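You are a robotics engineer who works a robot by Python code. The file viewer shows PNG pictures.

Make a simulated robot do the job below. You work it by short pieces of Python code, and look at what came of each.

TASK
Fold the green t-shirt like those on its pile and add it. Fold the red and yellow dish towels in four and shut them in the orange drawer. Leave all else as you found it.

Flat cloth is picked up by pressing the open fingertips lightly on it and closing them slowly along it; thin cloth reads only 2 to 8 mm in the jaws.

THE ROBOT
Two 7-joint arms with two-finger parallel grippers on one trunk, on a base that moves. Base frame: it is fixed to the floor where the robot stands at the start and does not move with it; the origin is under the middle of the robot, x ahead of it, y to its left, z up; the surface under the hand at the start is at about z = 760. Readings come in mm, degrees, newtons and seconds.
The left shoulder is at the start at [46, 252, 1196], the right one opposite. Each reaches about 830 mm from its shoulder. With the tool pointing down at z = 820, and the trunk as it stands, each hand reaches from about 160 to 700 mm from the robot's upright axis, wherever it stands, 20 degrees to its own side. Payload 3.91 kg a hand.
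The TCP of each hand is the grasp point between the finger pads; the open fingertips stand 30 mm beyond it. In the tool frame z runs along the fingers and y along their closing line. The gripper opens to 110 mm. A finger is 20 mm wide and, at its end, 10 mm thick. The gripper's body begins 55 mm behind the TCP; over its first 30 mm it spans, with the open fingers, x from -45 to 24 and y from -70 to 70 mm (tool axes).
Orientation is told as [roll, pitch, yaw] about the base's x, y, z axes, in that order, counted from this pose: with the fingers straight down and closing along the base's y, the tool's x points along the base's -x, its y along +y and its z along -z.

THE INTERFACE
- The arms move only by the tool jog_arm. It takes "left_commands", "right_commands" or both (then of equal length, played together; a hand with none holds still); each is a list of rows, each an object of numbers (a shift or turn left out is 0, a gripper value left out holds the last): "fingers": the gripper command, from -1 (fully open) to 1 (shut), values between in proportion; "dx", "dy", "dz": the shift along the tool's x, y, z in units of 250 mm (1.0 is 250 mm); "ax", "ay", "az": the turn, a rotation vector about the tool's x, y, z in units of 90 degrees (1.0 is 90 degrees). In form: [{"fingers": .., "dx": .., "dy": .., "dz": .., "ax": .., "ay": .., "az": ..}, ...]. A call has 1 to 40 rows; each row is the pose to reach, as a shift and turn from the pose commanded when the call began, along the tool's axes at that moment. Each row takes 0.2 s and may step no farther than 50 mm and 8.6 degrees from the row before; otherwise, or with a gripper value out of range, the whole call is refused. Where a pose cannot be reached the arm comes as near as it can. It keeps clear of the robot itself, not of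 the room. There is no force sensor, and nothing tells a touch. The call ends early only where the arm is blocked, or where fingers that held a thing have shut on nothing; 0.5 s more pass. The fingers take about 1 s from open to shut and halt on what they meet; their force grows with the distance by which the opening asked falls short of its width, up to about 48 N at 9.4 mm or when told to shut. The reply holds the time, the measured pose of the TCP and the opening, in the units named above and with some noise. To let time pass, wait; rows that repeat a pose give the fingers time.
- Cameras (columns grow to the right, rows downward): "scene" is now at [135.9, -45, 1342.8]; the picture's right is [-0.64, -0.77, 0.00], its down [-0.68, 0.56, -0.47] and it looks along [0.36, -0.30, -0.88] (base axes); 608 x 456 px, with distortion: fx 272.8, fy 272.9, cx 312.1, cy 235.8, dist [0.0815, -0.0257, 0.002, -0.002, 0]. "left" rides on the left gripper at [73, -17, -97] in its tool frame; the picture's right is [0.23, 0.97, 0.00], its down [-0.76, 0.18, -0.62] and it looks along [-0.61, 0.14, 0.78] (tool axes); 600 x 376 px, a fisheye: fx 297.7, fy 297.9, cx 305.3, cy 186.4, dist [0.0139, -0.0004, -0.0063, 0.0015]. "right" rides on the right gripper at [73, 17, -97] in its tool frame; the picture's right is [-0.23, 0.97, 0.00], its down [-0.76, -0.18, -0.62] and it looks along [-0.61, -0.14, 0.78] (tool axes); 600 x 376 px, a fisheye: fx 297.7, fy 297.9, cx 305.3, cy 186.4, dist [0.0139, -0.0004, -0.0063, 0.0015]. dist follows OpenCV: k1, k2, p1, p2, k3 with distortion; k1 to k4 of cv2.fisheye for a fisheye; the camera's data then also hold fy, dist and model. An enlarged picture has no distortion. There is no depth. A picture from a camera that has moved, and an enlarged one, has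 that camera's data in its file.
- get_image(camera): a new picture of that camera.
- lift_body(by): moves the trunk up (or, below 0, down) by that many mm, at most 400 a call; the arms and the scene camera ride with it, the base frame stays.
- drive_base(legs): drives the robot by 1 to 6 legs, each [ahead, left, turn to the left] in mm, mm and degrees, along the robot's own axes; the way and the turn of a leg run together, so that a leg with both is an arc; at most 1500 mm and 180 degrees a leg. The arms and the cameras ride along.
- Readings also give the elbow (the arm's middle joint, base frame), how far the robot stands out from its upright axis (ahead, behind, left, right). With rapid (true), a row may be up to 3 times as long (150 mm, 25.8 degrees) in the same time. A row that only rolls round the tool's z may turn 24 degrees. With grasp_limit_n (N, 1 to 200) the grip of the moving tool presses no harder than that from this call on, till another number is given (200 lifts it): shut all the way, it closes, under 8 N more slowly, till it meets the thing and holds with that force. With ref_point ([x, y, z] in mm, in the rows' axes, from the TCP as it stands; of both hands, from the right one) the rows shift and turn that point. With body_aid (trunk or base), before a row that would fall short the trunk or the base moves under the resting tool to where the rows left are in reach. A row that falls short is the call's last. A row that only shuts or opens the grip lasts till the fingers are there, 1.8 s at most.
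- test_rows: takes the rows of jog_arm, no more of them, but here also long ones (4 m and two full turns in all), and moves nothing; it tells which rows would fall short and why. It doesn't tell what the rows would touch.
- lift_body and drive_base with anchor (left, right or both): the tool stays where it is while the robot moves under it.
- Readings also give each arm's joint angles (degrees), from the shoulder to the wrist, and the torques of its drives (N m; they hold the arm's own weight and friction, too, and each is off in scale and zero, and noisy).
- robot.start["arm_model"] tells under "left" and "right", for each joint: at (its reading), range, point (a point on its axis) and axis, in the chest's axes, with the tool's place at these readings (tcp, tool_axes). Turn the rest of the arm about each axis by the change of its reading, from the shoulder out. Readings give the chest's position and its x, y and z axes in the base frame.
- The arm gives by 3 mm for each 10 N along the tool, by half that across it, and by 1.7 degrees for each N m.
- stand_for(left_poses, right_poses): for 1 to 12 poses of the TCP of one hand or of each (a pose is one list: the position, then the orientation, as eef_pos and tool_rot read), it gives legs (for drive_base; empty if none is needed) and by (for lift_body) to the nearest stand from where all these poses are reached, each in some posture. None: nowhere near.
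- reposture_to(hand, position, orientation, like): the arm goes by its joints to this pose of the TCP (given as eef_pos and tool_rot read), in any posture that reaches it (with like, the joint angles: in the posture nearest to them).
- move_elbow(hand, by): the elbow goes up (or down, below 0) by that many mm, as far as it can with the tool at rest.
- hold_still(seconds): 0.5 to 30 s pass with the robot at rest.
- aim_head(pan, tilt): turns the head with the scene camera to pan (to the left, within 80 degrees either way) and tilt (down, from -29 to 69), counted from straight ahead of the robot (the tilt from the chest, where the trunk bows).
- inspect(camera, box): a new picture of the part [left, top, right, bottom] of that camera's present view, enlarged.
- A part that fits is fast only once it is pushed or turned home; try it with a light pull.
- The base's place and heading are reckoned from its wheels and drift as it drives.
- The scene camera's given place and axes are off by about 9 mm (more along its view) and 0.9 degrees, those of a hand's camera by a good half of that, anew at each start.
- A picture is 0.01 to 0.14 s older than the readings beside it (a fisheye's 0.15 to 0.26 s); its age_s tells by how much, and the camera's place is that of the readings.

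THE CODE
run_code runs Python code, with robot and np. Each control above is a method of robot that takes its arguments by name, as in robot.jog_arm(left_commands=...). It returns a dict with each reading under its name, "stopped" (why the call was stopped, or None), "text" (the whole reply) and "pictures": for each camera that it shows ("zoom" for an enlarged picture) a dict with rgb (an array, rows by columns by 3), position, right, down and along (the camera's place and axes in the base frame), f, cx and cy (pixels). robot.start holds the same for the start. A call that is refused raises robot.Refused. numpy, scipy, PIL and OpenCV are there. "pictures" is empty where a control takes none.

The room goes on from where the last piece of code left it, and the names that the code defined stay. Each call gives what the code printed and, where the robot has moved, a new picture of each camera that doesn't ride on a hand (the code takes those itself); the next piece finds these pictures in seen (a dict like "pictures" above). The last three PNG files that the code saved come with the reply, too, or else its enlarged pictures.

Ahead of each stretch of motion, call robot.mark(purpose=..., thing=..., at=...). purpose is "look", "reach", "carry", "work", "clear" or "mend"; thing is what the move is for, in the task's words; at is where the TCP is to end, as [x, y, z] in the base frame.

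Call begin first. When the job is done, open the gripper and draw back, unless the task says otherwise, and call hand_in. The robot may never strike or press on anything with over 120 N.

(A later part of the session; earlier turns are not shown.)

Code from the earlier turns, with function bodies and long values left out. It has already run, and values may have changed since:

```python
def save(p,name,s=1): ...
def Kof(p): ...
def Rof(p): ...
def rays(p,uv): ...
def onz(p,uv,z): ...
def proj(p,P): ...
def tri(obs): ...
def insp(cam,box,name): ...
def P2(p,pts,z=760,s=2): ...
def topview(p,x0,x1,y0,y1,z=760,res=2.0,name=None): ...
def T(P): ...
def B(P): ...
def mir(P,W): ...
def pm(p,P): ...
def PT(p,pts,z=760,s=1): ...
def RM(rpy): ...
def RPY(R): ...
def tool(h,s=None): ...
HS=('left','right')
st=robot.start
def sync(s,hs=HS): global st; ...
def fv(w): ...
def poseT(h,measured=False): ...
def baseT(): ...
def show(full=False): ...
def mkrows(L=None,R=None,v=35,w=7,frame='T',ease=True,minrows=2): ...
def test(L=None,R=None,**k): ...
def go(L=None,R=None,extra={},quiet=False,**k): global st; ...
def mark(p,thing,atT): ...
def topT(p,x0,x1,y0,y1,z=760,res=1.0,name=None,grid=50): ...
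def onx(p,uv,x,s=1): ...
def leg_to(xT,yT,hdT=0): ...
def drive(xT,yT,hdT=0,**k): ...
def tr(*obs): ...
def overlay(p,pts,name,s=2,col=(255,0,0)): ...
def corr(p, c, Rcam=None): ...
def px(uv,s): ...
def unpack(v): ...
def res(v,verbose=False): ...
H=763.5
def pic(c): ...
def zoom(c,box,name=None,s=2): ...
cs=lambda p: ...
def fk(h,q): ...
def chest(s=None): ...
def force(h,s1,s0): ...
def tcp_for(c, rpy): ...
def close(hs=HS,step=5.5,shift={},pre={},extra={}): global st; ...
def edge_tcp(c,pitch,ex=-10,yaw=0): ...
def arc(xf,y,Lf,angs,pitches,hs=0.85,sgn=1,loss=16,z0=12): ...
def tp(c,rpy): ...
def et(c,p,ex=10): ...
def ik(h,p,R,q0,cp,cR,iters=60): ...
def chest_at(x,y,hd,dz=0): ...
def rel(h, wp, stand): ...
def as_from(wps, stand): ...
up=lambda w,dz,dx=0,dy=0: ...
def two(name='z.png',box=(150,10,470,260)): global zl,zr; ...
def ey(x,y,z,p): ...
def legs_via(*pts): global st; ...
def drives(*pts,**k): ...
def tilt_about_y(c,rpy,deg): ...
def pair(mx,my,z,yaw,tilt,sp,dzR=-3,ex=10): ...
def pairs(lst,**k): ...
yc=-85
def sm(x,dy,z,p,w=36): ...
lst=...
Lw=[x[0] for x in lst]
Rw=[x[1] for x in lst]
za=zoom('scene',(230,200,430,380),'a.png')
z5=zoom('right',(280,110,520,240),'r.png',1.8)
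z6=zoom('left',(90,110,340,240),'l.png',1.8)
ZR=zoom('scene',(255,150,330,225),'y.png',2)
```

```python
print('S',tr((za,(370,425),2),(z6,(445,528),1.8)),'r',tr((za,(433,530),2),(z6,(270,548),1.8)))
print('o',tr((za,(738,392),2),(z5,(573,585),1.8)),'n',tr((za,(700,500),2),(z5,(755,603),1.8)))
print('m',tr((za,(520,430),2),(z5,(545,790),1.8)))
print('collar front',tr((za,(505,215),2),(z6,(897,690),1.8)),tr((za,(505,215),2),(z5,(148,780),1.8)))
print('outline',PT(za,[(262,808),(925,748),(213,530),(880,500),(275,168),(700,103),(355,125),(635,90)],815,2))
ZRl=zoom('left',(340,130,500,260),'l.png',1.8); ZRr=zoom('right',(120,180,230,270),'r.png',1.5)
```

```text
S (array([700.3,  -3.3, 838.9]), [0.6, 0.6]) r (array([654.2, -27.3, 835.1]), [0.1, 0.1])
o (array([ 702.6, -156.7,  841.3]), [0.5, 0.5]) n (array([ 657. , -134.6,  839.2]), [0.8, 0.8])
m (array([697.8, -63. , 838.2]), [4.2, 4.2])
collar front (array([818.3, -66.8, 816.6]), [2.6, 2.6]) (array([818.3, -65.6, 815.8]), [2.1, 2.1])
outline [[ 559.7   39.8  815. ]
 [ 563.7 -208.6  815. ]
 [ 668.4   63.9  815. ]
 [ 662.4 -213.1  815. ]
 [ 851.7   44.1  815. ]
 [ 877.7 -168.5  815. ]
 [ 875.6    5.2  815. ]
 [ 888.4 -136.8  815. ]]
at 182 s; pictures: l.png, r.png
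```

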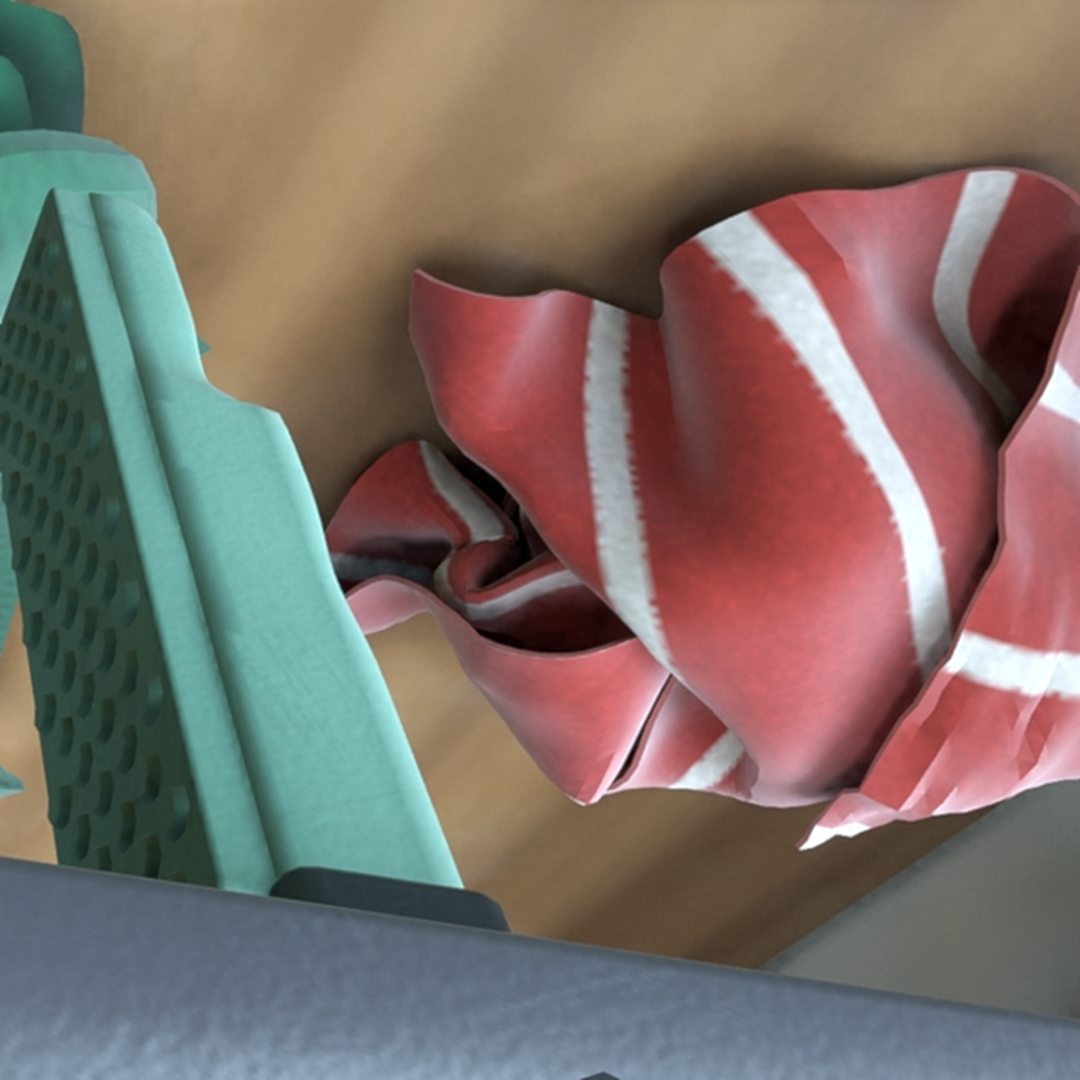

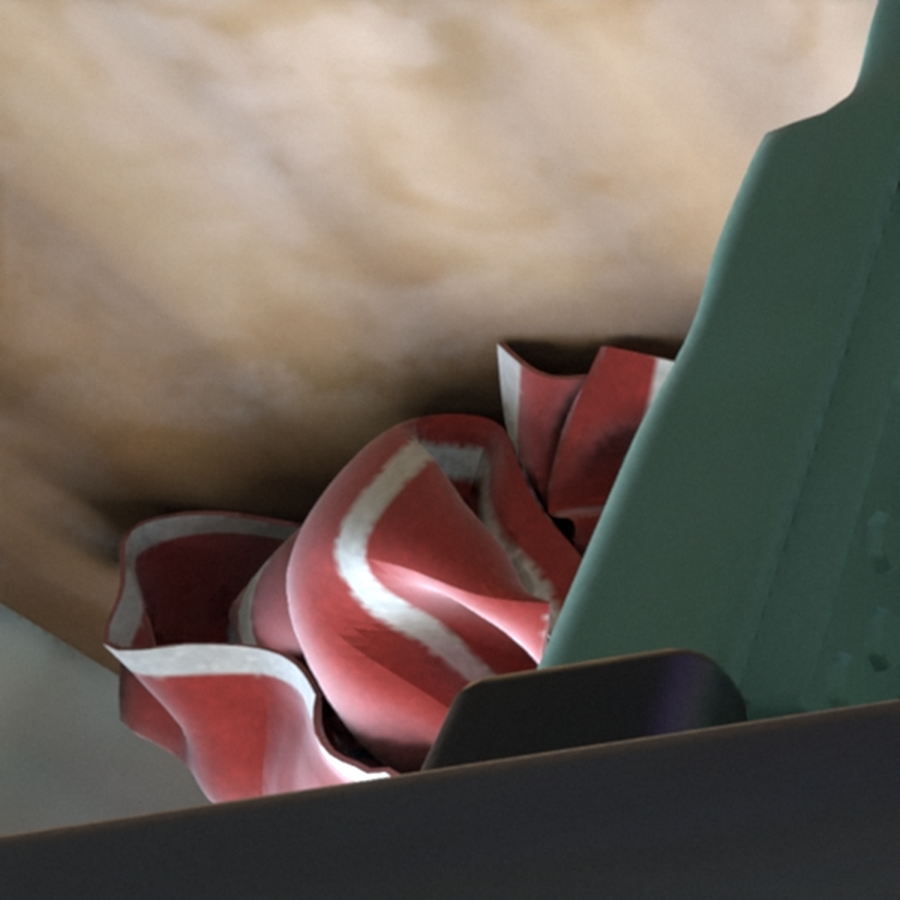

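```python
lst=[sm(715,95,875,-14,100),sm(695,82,845,-14,100),sm(695,84,808,-14,100)]
Lw=[x[0] for x in lst];Rw=[x[1] for x in lst]
r_=test(Lw,Rw,v=30)
if 'every row' in r_['text']:
    mark('work','the green t-shirt',Lw[-1][0]); s0=st
    s1=go(Lw,Rw,v=26); print({h:force(h,s1,s0) for h in HS})
    lst=[sm(695,88,850,-14,100),sm(760,190,905,-10,80)]
    mark('clear','the green t-shirt',lst[-1][0][0])
    go([x[0] for x in lst],[x[1] for x in lst],v=35)
    za=zoom('scene',(230,200,430,380),'a.png'); z5=zoom('right',(250,110,490,240),'r.png',1.8); z6=zoom('left',(110,110,360,240),'l.png',1.8)
```

```text
9 rows: every row is in reach
l T [695.   -3.8 840.2] [  0.  -13.9 -90. ] err [-0.  -0.3  0.7] w 100.5 elb [ 649.1  311.6 1168. ]
r T [ 694.5 -166.3  838.1] [ -0.1 -14.   90. ] err [-0.5  0.3  0.6] w 100.2 elb [ 615.6 -474.  1166. ]
base (array([285.5, -46. ]), np.float64(0.3999999999999986)) chest [ 314.6  -43.1 1201.7] clock 184.0 stopped None
{'left': array([ 1.9, -0. ,  5. ]), 'right': array([2.9, 0.9, 2. ])}
l T [760.1 100.8 936.6] [ -0.2 -10.2 -90.1] err [0.1 0.5 0.3] w 79.5 elb [ 614.6  386.1 1226.1]
r T [ 760.4 -270.7  934.6] [ 0.1 -9.9 89.9] err [ 0.4 -0.4  0.3] w 79.2 elb [ 572.4 -529.  1215.8]
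base (array([285.4, -45.9]), np.float64(0.3999999999999986)) chest [ 315.4  -42.9 1200.9] clock 186.4 stopped None
at 186 s; pictures: scene, a.png, r.png, l.png
```

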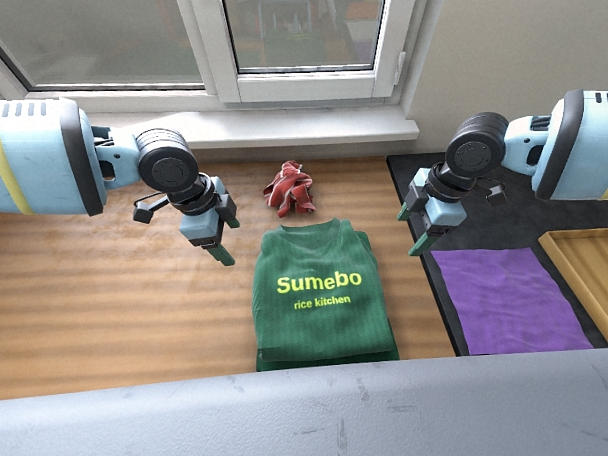

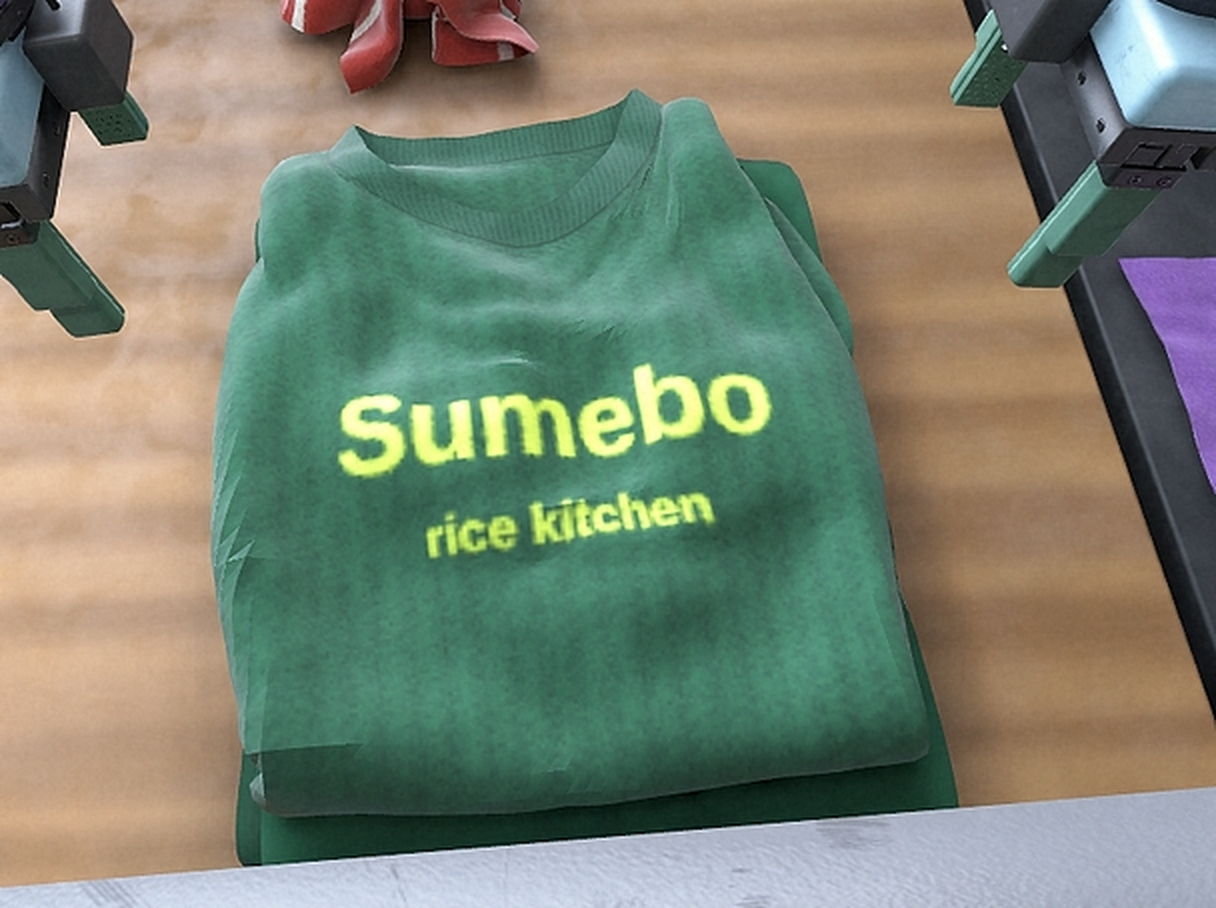

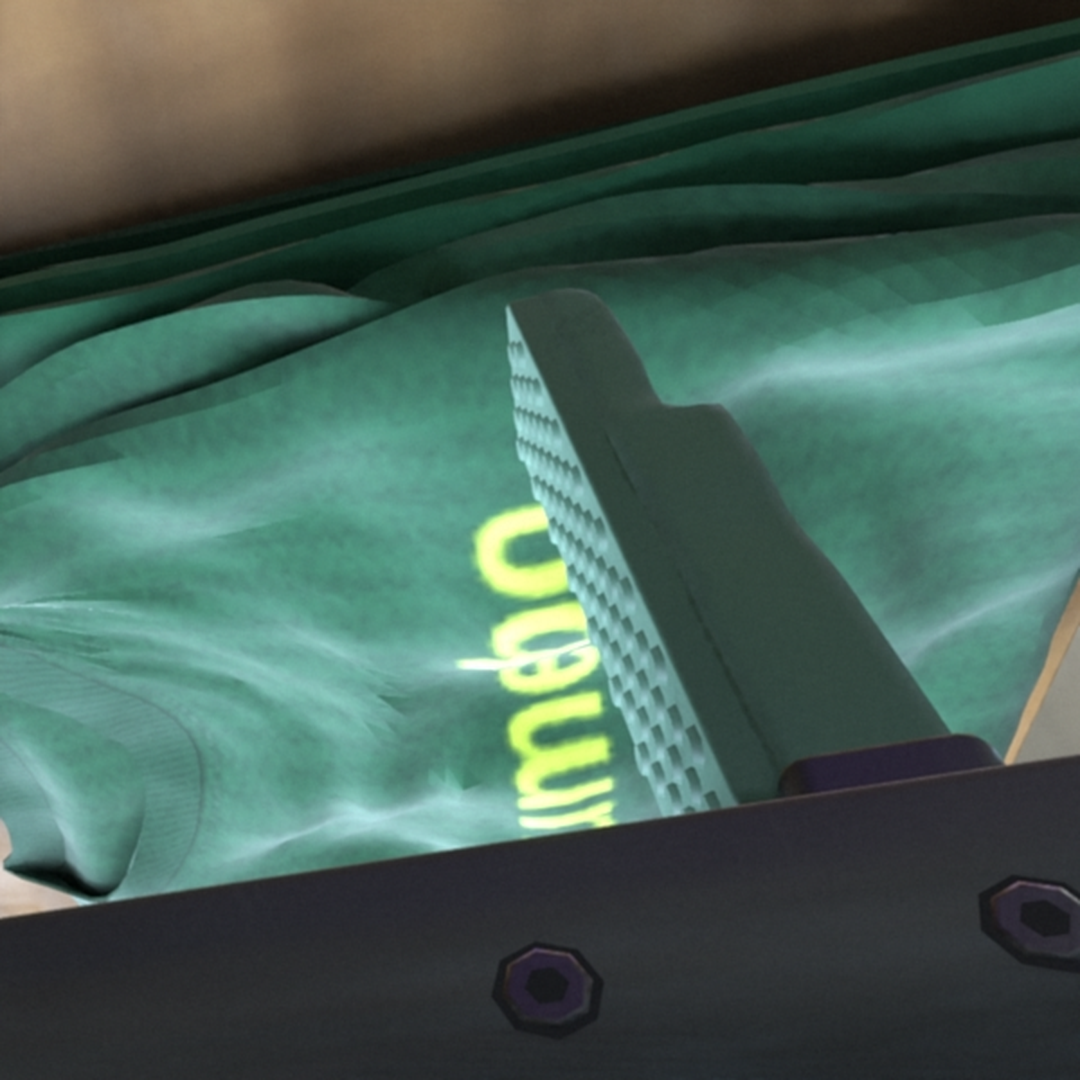

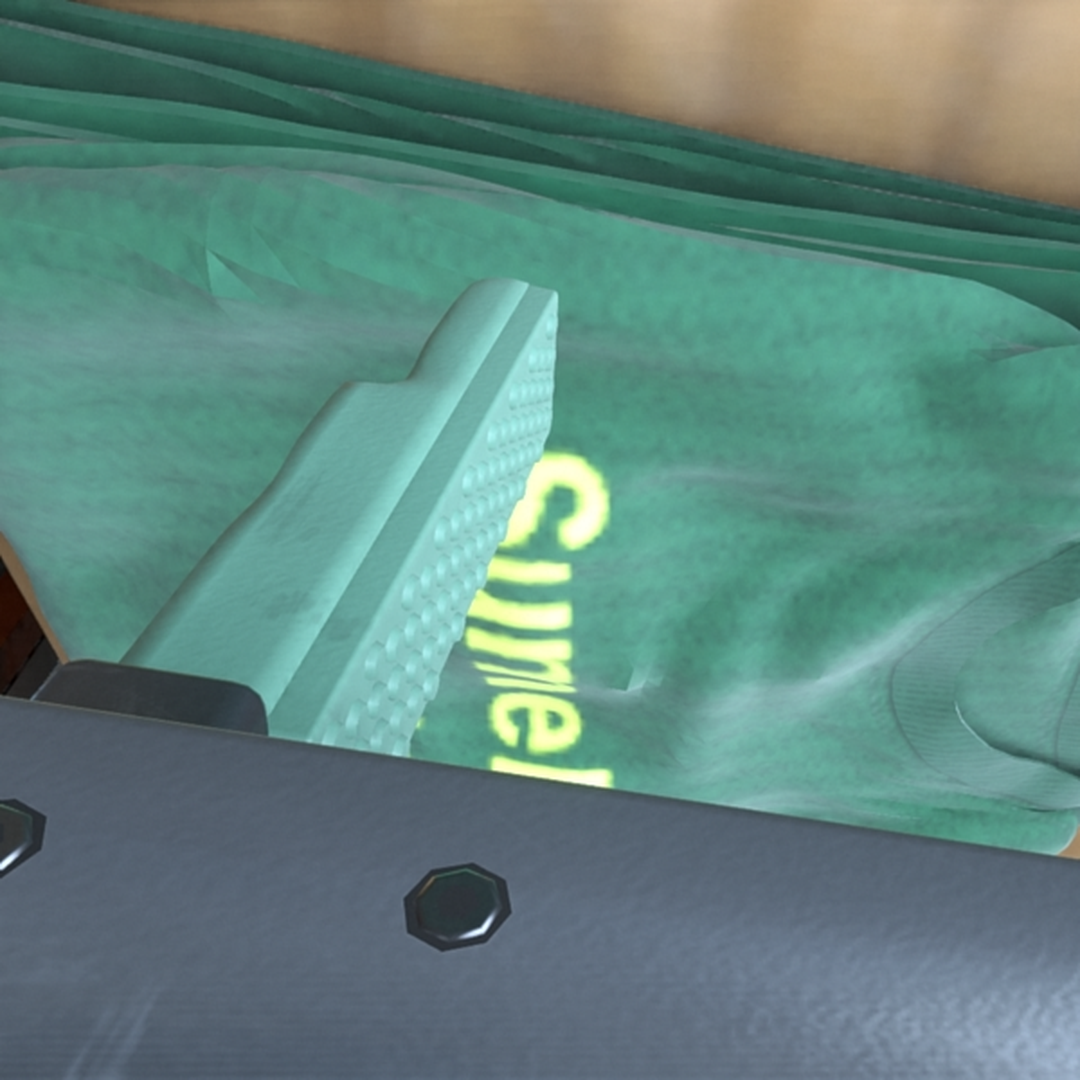

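```python
for nm,a_,b_ in [('A',(452,825),(417,270)),('A edge kink',(428,737),(553,291)),('stripe1 end',(452,697),(610,302)),('valley',(458,660),(660,318)),('stripe2 end',(325,672),(722,222)),('stripe3 end',(268,555),(992,172)),('A side',(572,690),(445,432)),
   ('B',(700,279),(802,850)),('B stripe',(670,285),(830,838)),('B kink',(610,293),(858,790)),('stripe5 end',(475,333),(955,655)),('kink',(372,415),(1001,450))]:
    print(nm,tr((ZR,a_,2),(ZRl,b_,1.8)))
print('white far',tr((ZR,(725,177),2),(ZRr,(106,646),1.5)),'white low',tr((ZR,(868,559),2),(ZRr,(499,344),1.5)),'B border',tr((ZR,(700,241),2),(ZRr,(320,735),1.5)))
ZRr2=zoom('right',(100,170,240,290),'r.png',1.8); ZRl2=zoom('left',(380,140,540,280),'l.png',1.8)
```

```text
A (array([942.6,  12. , 759.4]), [0.9, 0.9])
A edge kink (array([967.4,  17.3, 763.8]), [1.6, 1.6])
stripe1 end (array([985.5,  12.3, 756.9]), [1.4, 1.4])
valley (array([997.8,  10.8, 756.8]), [1.5, 1.5])
stripe2 end (array([987. ,  42. , 766.2]), [1.1, 1.1])
stripe3 end (array([1035.8,   58.6,  756.6]), [1.0, 1.0])
A side (array([964.1, -17.5, 775.3]), [2.6, 2.6])
B (array([1043.2,  -52.7,  837.3]), [3.5, 3.5])
B stripe (array([1042.6,  -45.4,  837.8]), [4.5, 4.5])
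B kink (array([1040.6,  -31.6,  836. ]), [3.0, 3.0])
stripe5 end (array([1040.1,    0.9,  826. ]), [3.0, 3.0])
kink (array([1041.6,   28. ,  798.5]), [2.0, 2.0])
white far (array([1122.5,  -62.6,  800. ]), [3.2, 3.2]) white low (array([1022.5,  -91.9,  760.3]), [2.4, 2.4]) B border (array([1067.6,  -54.4,  825.7]), [2.1, 2.1])
at 186 s; pictures: r.png, l.png
```

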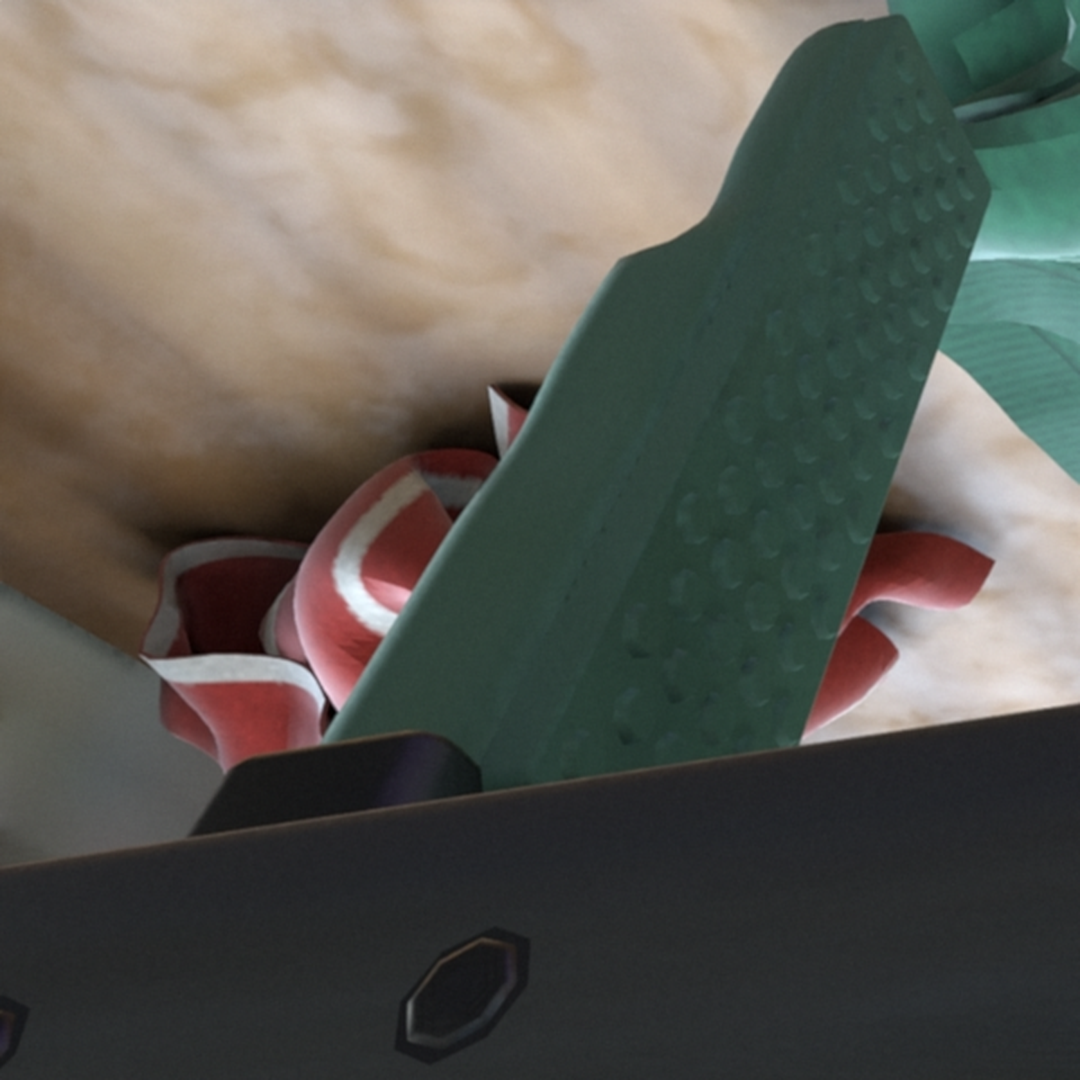

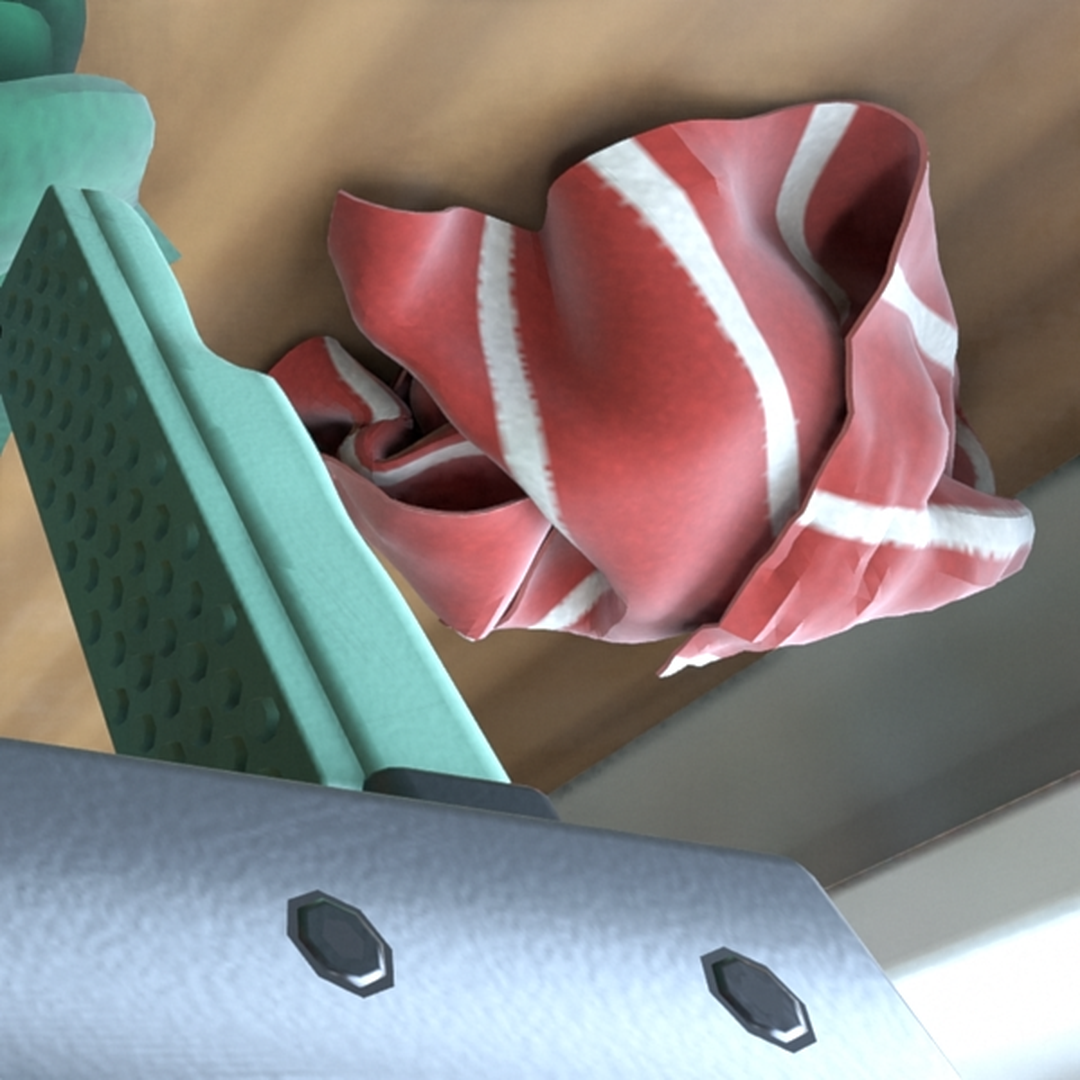

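```python
stand=(290,310,0); oA=[0,-22,-20]
gA=tp([948,2,764],oA)
Rw=as_from([(gA[0]+[-15,5,125],oA,48)],stand); Lw=as_from([([720,560,960],[0,-25,-35],50)],stand)
r_=test(Lw+[Lw[0]],Rw+as_from([gA],stand),v=45)
if 'every row' in r_['text']:
    mark('reach','the red dish towel',gA[0])
    go(Lw,Rw,v=45); drive(*stand)
    ZR2=zoom('scene',(395,130,490,215),'a.png'); ZRr=zoom('right',(200,20,420,200),'r.png',1.8)
```

```text
21 rows: every row is in reach
l T [713.6 207.  959.9] [  0.  -25.1 -34.7] err [-0.1 -0.1 -0.1] w 50.6 elb [ 488.7  503.6 1216. ]
r T [ 928.5 -343.2  920.1] [  0.1 -22.1 -19.7] err [-0.2  0.6 -0.5] w 49.3 elb [ 616.  -475.  1202.1]
base (array([285.6, -46. ]), np.float64(0.3999999999999986)) chest [ 314.9  -43.  1201.8] clock 190.5 stopped None
l T [724.2 554.1 960.1] [  0.1 -25.1 -35.4] err [0. 0. 0.] w 50.6 elb [ 501.3  853.6 1216. ]
r T [933.7   1.1 920.6] [  0.1 -22.2 -20.1] err [0. 0. 0.] w 49.3 elb [ 619.6 -126.8 1201.8]
base (array([293.8, 309.6]), np.float64(-0.10000000000000142)) chest [ 323.   307.5 1201.9] clock 194.2 stopped None
at 194 s; pictures: scene, a.png, r.png
```

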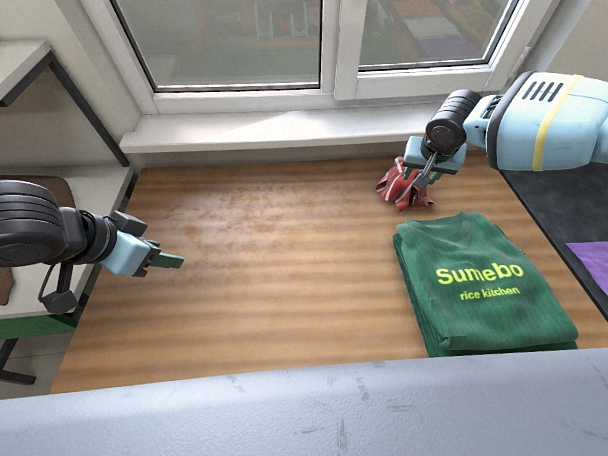

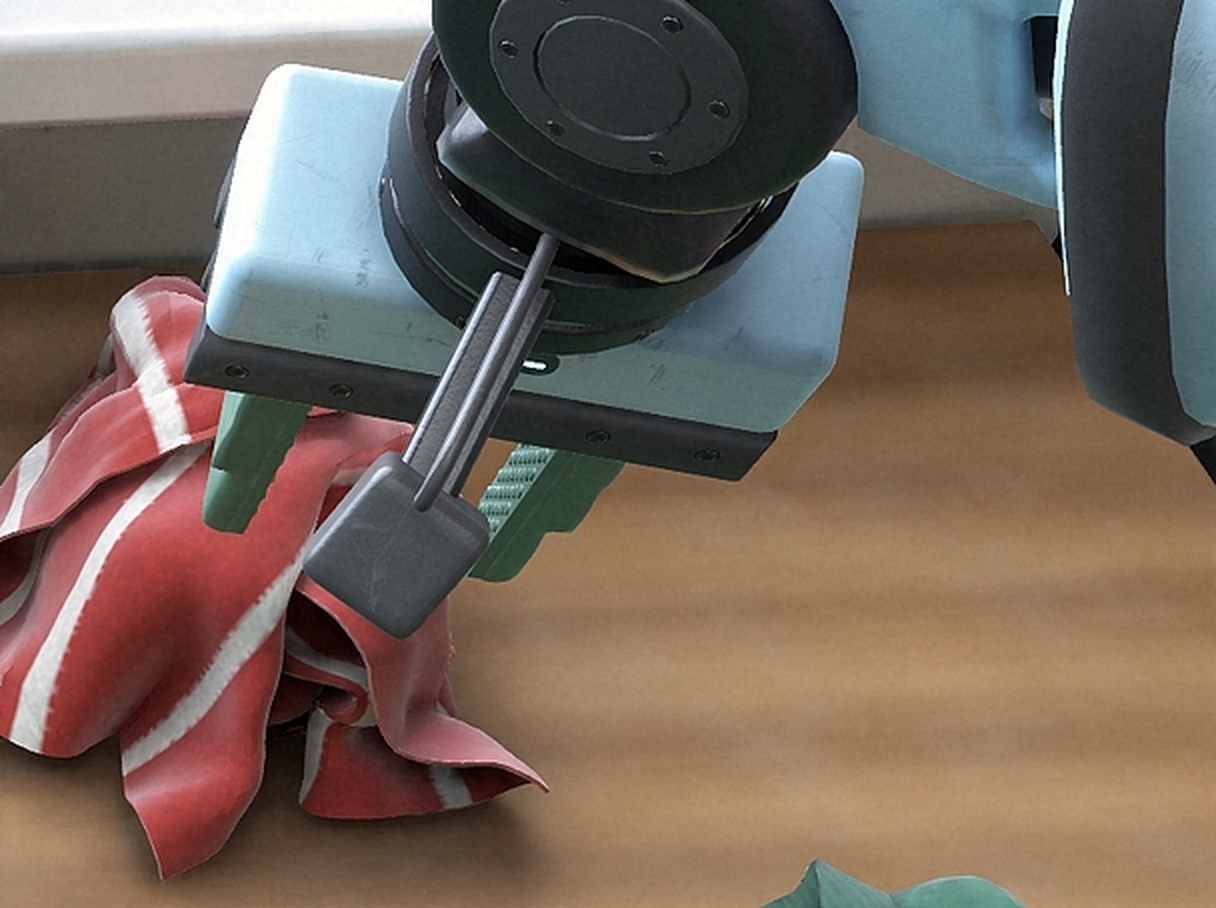

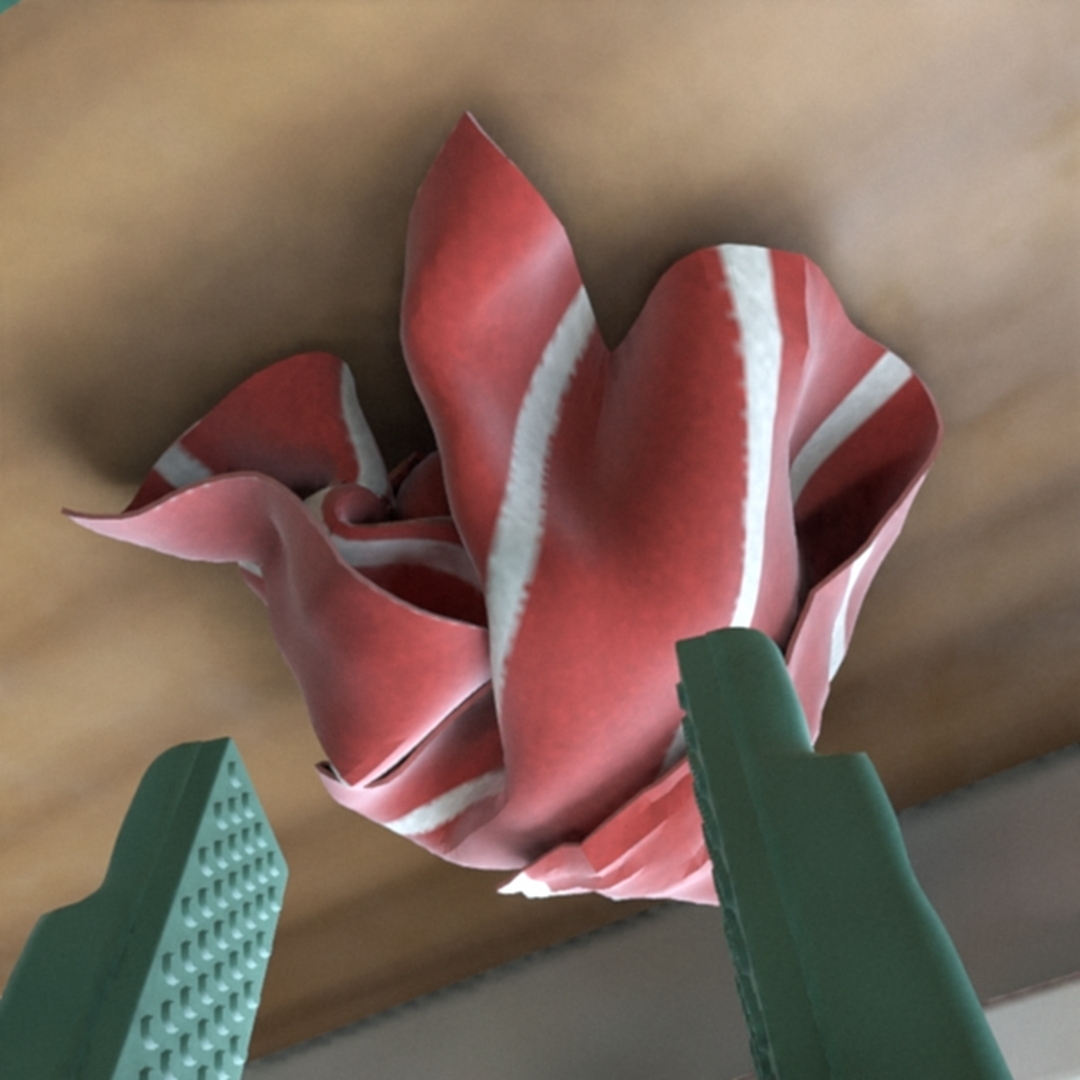

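```python
for nm,a_,b_ in [('A',(163,880),(468,113)),('kink',(125,792),(567,230)),('side',(262,780),(402,325)),('stripe',(124,768),(588,298)),('D',(548,791),(63,512)),('lobe',(303,805),(335,356))]:
    print(nm,tr((ZR2,a_,2),(ZRr,b_,1.8)))
print(PT(ZRr,[(468,113)],H+1,1.8),PT(ZR2,[(163,880)],H+1,2))
```

```text
A (array([951.1,   6.5, 750.2]), [0.3, 0.3])
kink (array([974.4,  12.8, 759.8]), [1.1, 1.1])
side (array([962.3, -17.1, 776.1]), [0.6, 0.6])
stripe (array([994.7,   6.1, 748. ]), [0.3, 0.3])
D (array([952.7, -93.1, 778.4]), [2.5, 2.5])
lobe (array([974.9, -41. , 749.8]), [1.6, 1.6])
[[944.3   9.5 764.5]] [[939.7  13.6 764.5]]
at 194 s; pictures: none, as the robot has not moved
```

```python
gA=tp([948,3,764],oA)
s0=go(None,[(*up(gA,45,-6,2),48),(*up(gA,14),48)],v=30)
ZRr=zoom('right',(170,30,450,260),'r.png',1.5)
```

```text
l T [724.3 555.1 959.9] [  0.  -25.1 -35.3] err [ 0.1  1.  -0.2] w 50.6 elb [ 501.3  853.6 1216. ]
r T [946.7   4.6 809.5] [ -0. -22. -20.] err [ 0.5  0.9 -0.1] w 49.3 elb [ 636.   -87.1 1135.9]
base (array([293.9, 309.9]), np.float64(-0.10000000000000142)) chest [ 323.   308.6 1202.1] clock 195.8 stopped None
at 196 s; pictures: scene, r.png
```

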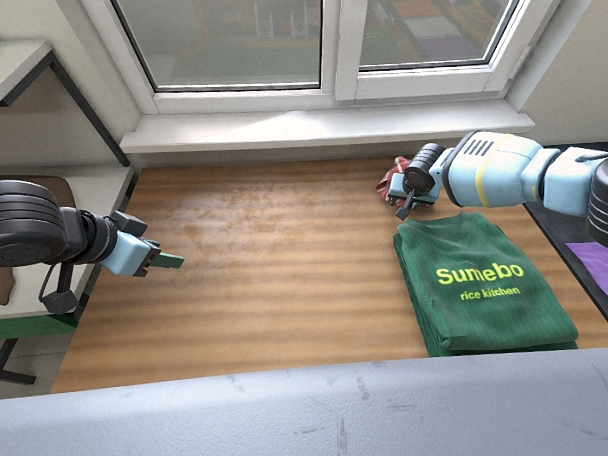

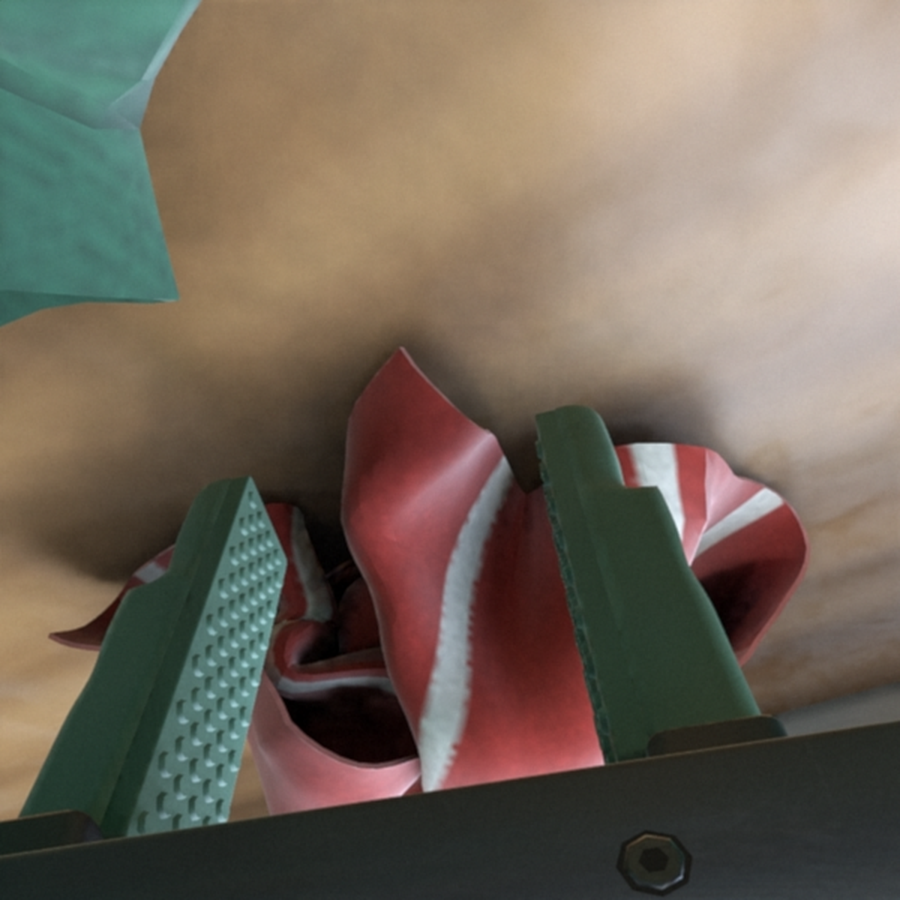

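```python
print(PT(ZRr,[(402,347),(497,435)],H+1,1.5))
gA=tp([946,3,763],oA)
s1=go(None,[gA],v=7,ease=False); print(force('right',s1,s0))
mark('work','the red dish towel',gA[0])
s2=close(('right',),step=8,shift={'right':[3,7,0]})
ZRr=zoom('right',(170,30,450,260),'r.png',1.5)
```

```text
[[943.   12.8 764.5]
 [973.2  15.4 764.5]]
l T [724.2 555.1 959.8] [  0.  -25.1 -35.3] err [ 0.   1.  -0.3] w 50.6 elb [ 501.3  853.6 1216. ]
r T [944.4   4.9 794.1] [ -0.  -22.  -19.9] err [ 0.2  1.2 -0.5] w 49.3 elb [ 635.7  -84.  1126.1]
base (array([293.9, 309.9]), np.float64(-0.10000000000000142)) chest [ 323.   308.5 1202.1] clock 196.8 stopped None
[-0.9  0.1  1. ]
l T [724.2 555.1 959.8] [  0.  -25.1 -35.3] err [ 0.   1.  -0.3] w 50.6 elb [ 501.3  853.6 1216. ]
r T [947.1  11.5 794.4] [  0.  -22.1 -19.9] err [-0.   0.8 -0.2] w 2.4 elb [ 638.5  -77.6 1125.1]
base (array([293.9, 309.9]), np.float64(-0.10000000000000142)) chest [ 323.   308.5 1202.1] clock 198.7 stopped None
at 199 s; pictures: scene, r.png
```

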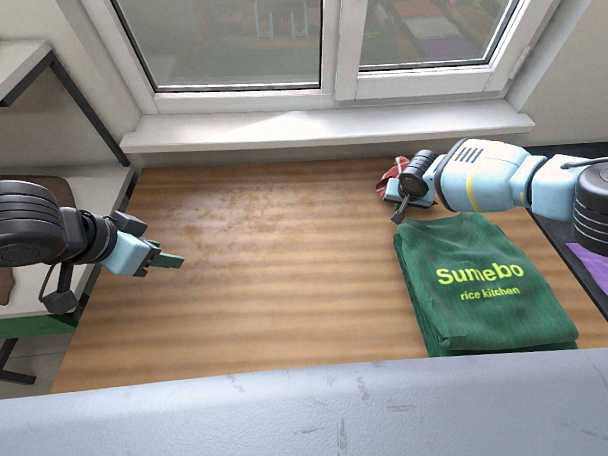

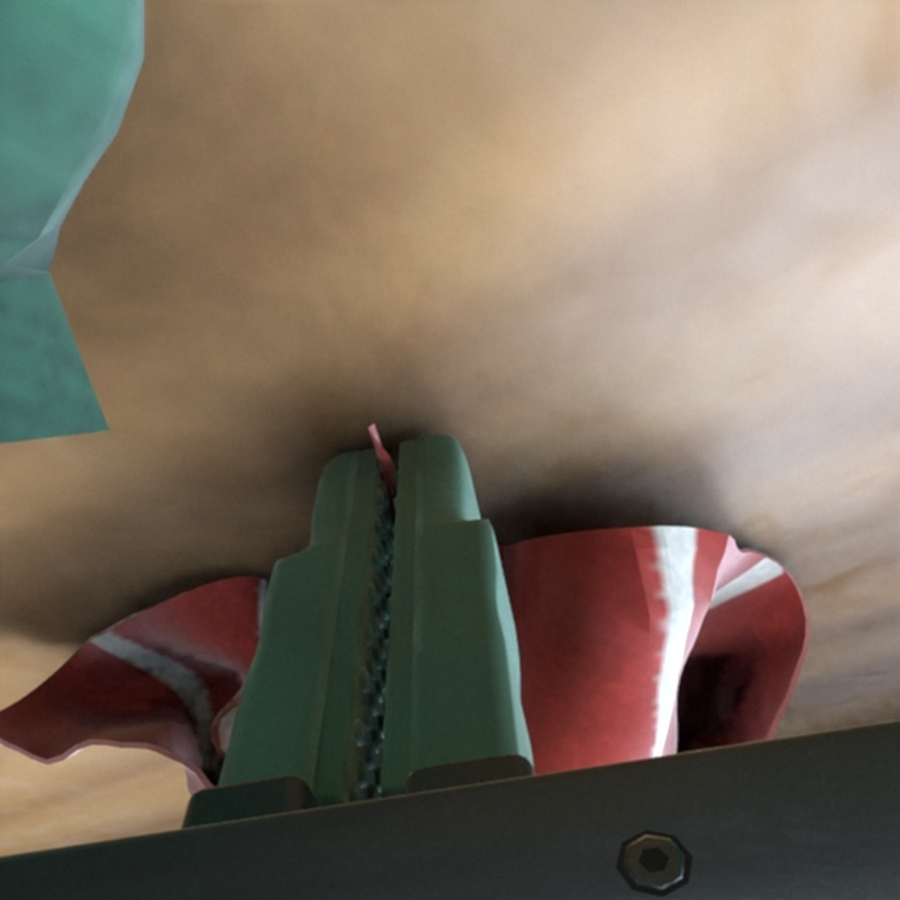

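```python
Rw=[([955,25,860],[0,-20,-15]),([950,110,990],[0,-15,5]),([890,215,1120],[0,-8,35]),([780,275,1235],[0,0,60])]
r_=test(None,Rw,v=38)
if 'every row' in r_['text']:
    mark('work','the red dish towel',Rw[-1][0])
    go(None,Rw,v=38); show(True)
    za=zoom('scene',(220,60,440,320),'a.png'); save(pic('left'),'l.png',1.5); save(pic('right'),'r.png',1.5)
```

```text
17 rows: every row is in reach
l T [724.3 555.1 959.8] [  0.  -25.1 -35.3] err [ 0.1  1.  -0.3] w 50.6 elb [ 501.3  853.6 1216. ]
r T [ 781.2  275.  1234.1] [-0.2 -0.  59.7] err [ 1.2 -0.  -0.9] w 2.2 elb [ 633.4   14.4 1349.9]
base (array([293.9, 309.9]), np.float64(-0.10000000000000142)) chest [ 323.1  308.5 1202. ] clock 203.0 stopped None
l T [724.3 555.1 959.8] [  0.  -25.1 -35.3] err [ 0.1  1.  -0.3] w 50.6 elb [ 501.3  853.6 1216. ]
   q [122.8, 66.3, -117.3, 130.2, 68.9, -53.3, 35.1] tau [12.34, -0.64, 9.93, 1.13, -0.27, 0.28, 0.09]
r T [ 781.2  275.  1234.1] [-0.2 -0.  59.7] err [ 1.2 -0.  -0.9] w 2.2 elb [ 633.4   14.4 1349.9]
   q [138.1, 12.2, -90.5, 75.8, 115.2, -101.6, 6.1] tau [17.14, 1.65, 6.99, -2.05, -0.19, 0.15, 0.0]
base (array([293.9, 309.9]), np.float64(-0.10000000000000142)) chest [ 323.1  308.5 1202. ] clock 203.0 stopped None
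at 206 s; pictures: scene, a.png, l.png, r.png
```

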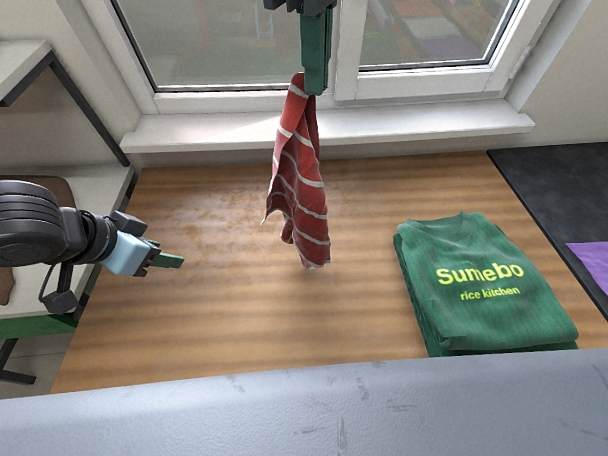

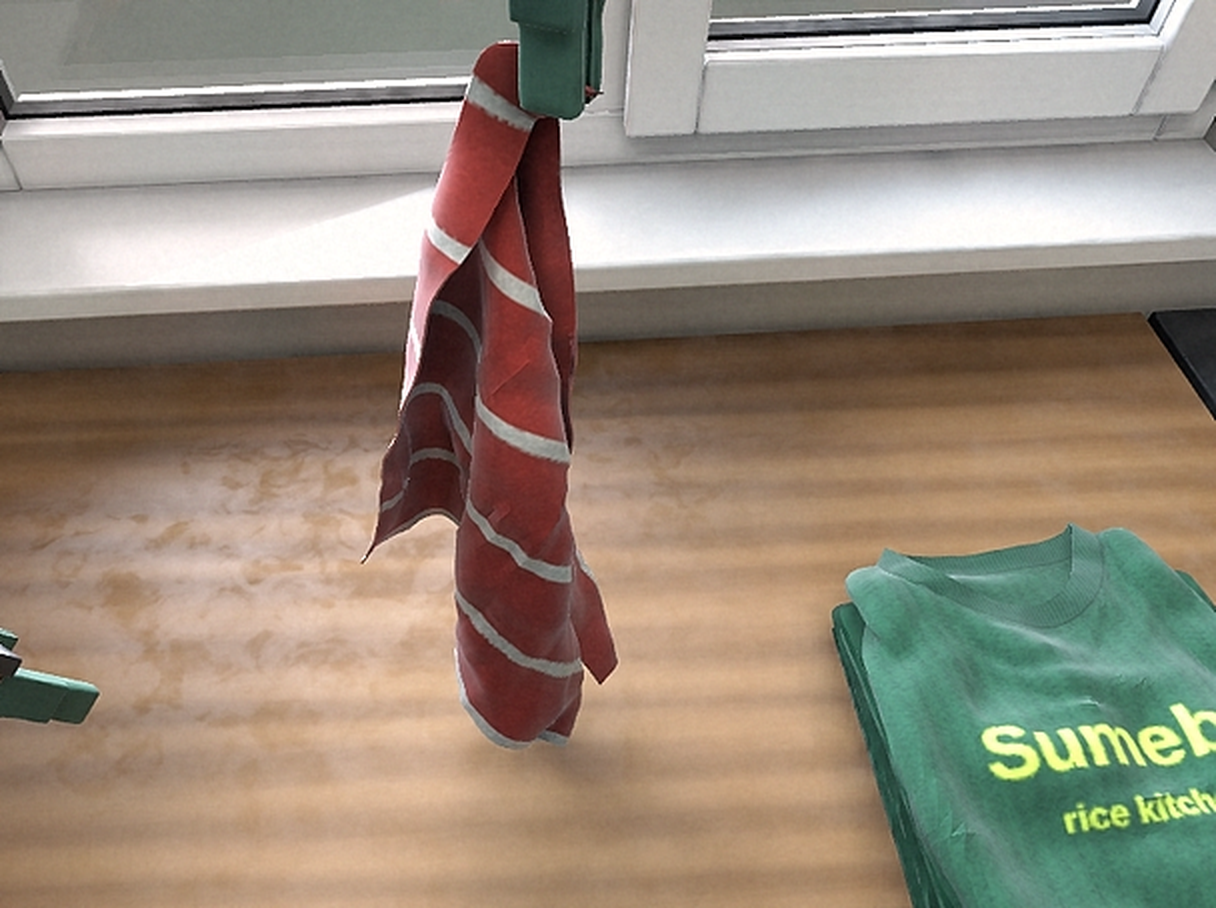

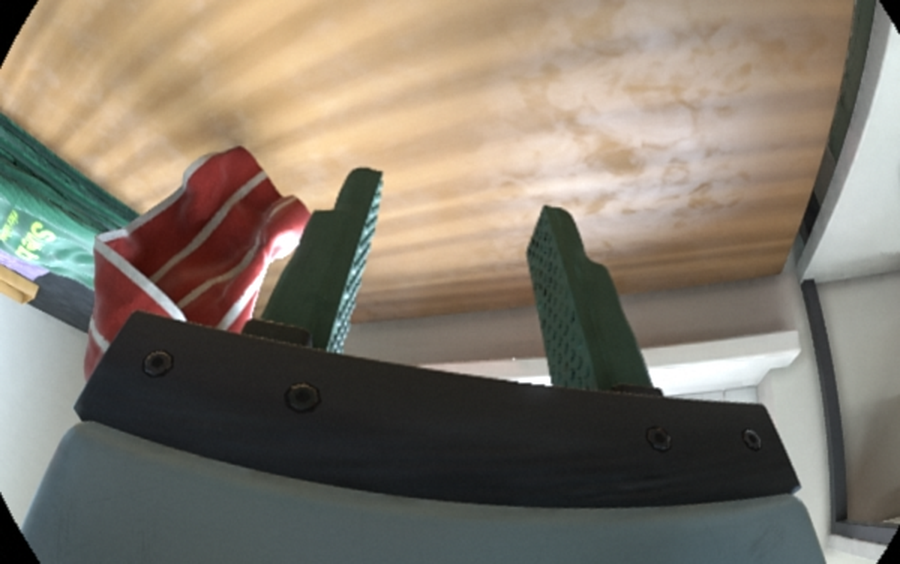

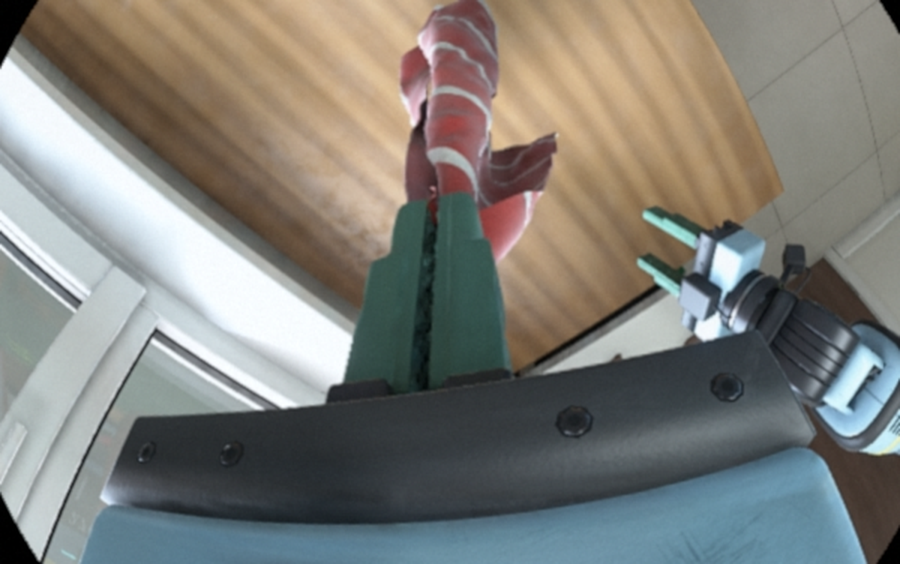

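```python
za=zoom('scene',(235,130,355,280),'a.png'); zr=zoom('right',(270,40,410,180),'r.png',1.6); zl=zoom('left',(20,100,200,280),'l.png',1.6)
```

```text
at 207 s; pictures: a.png, r.png, l.png
```

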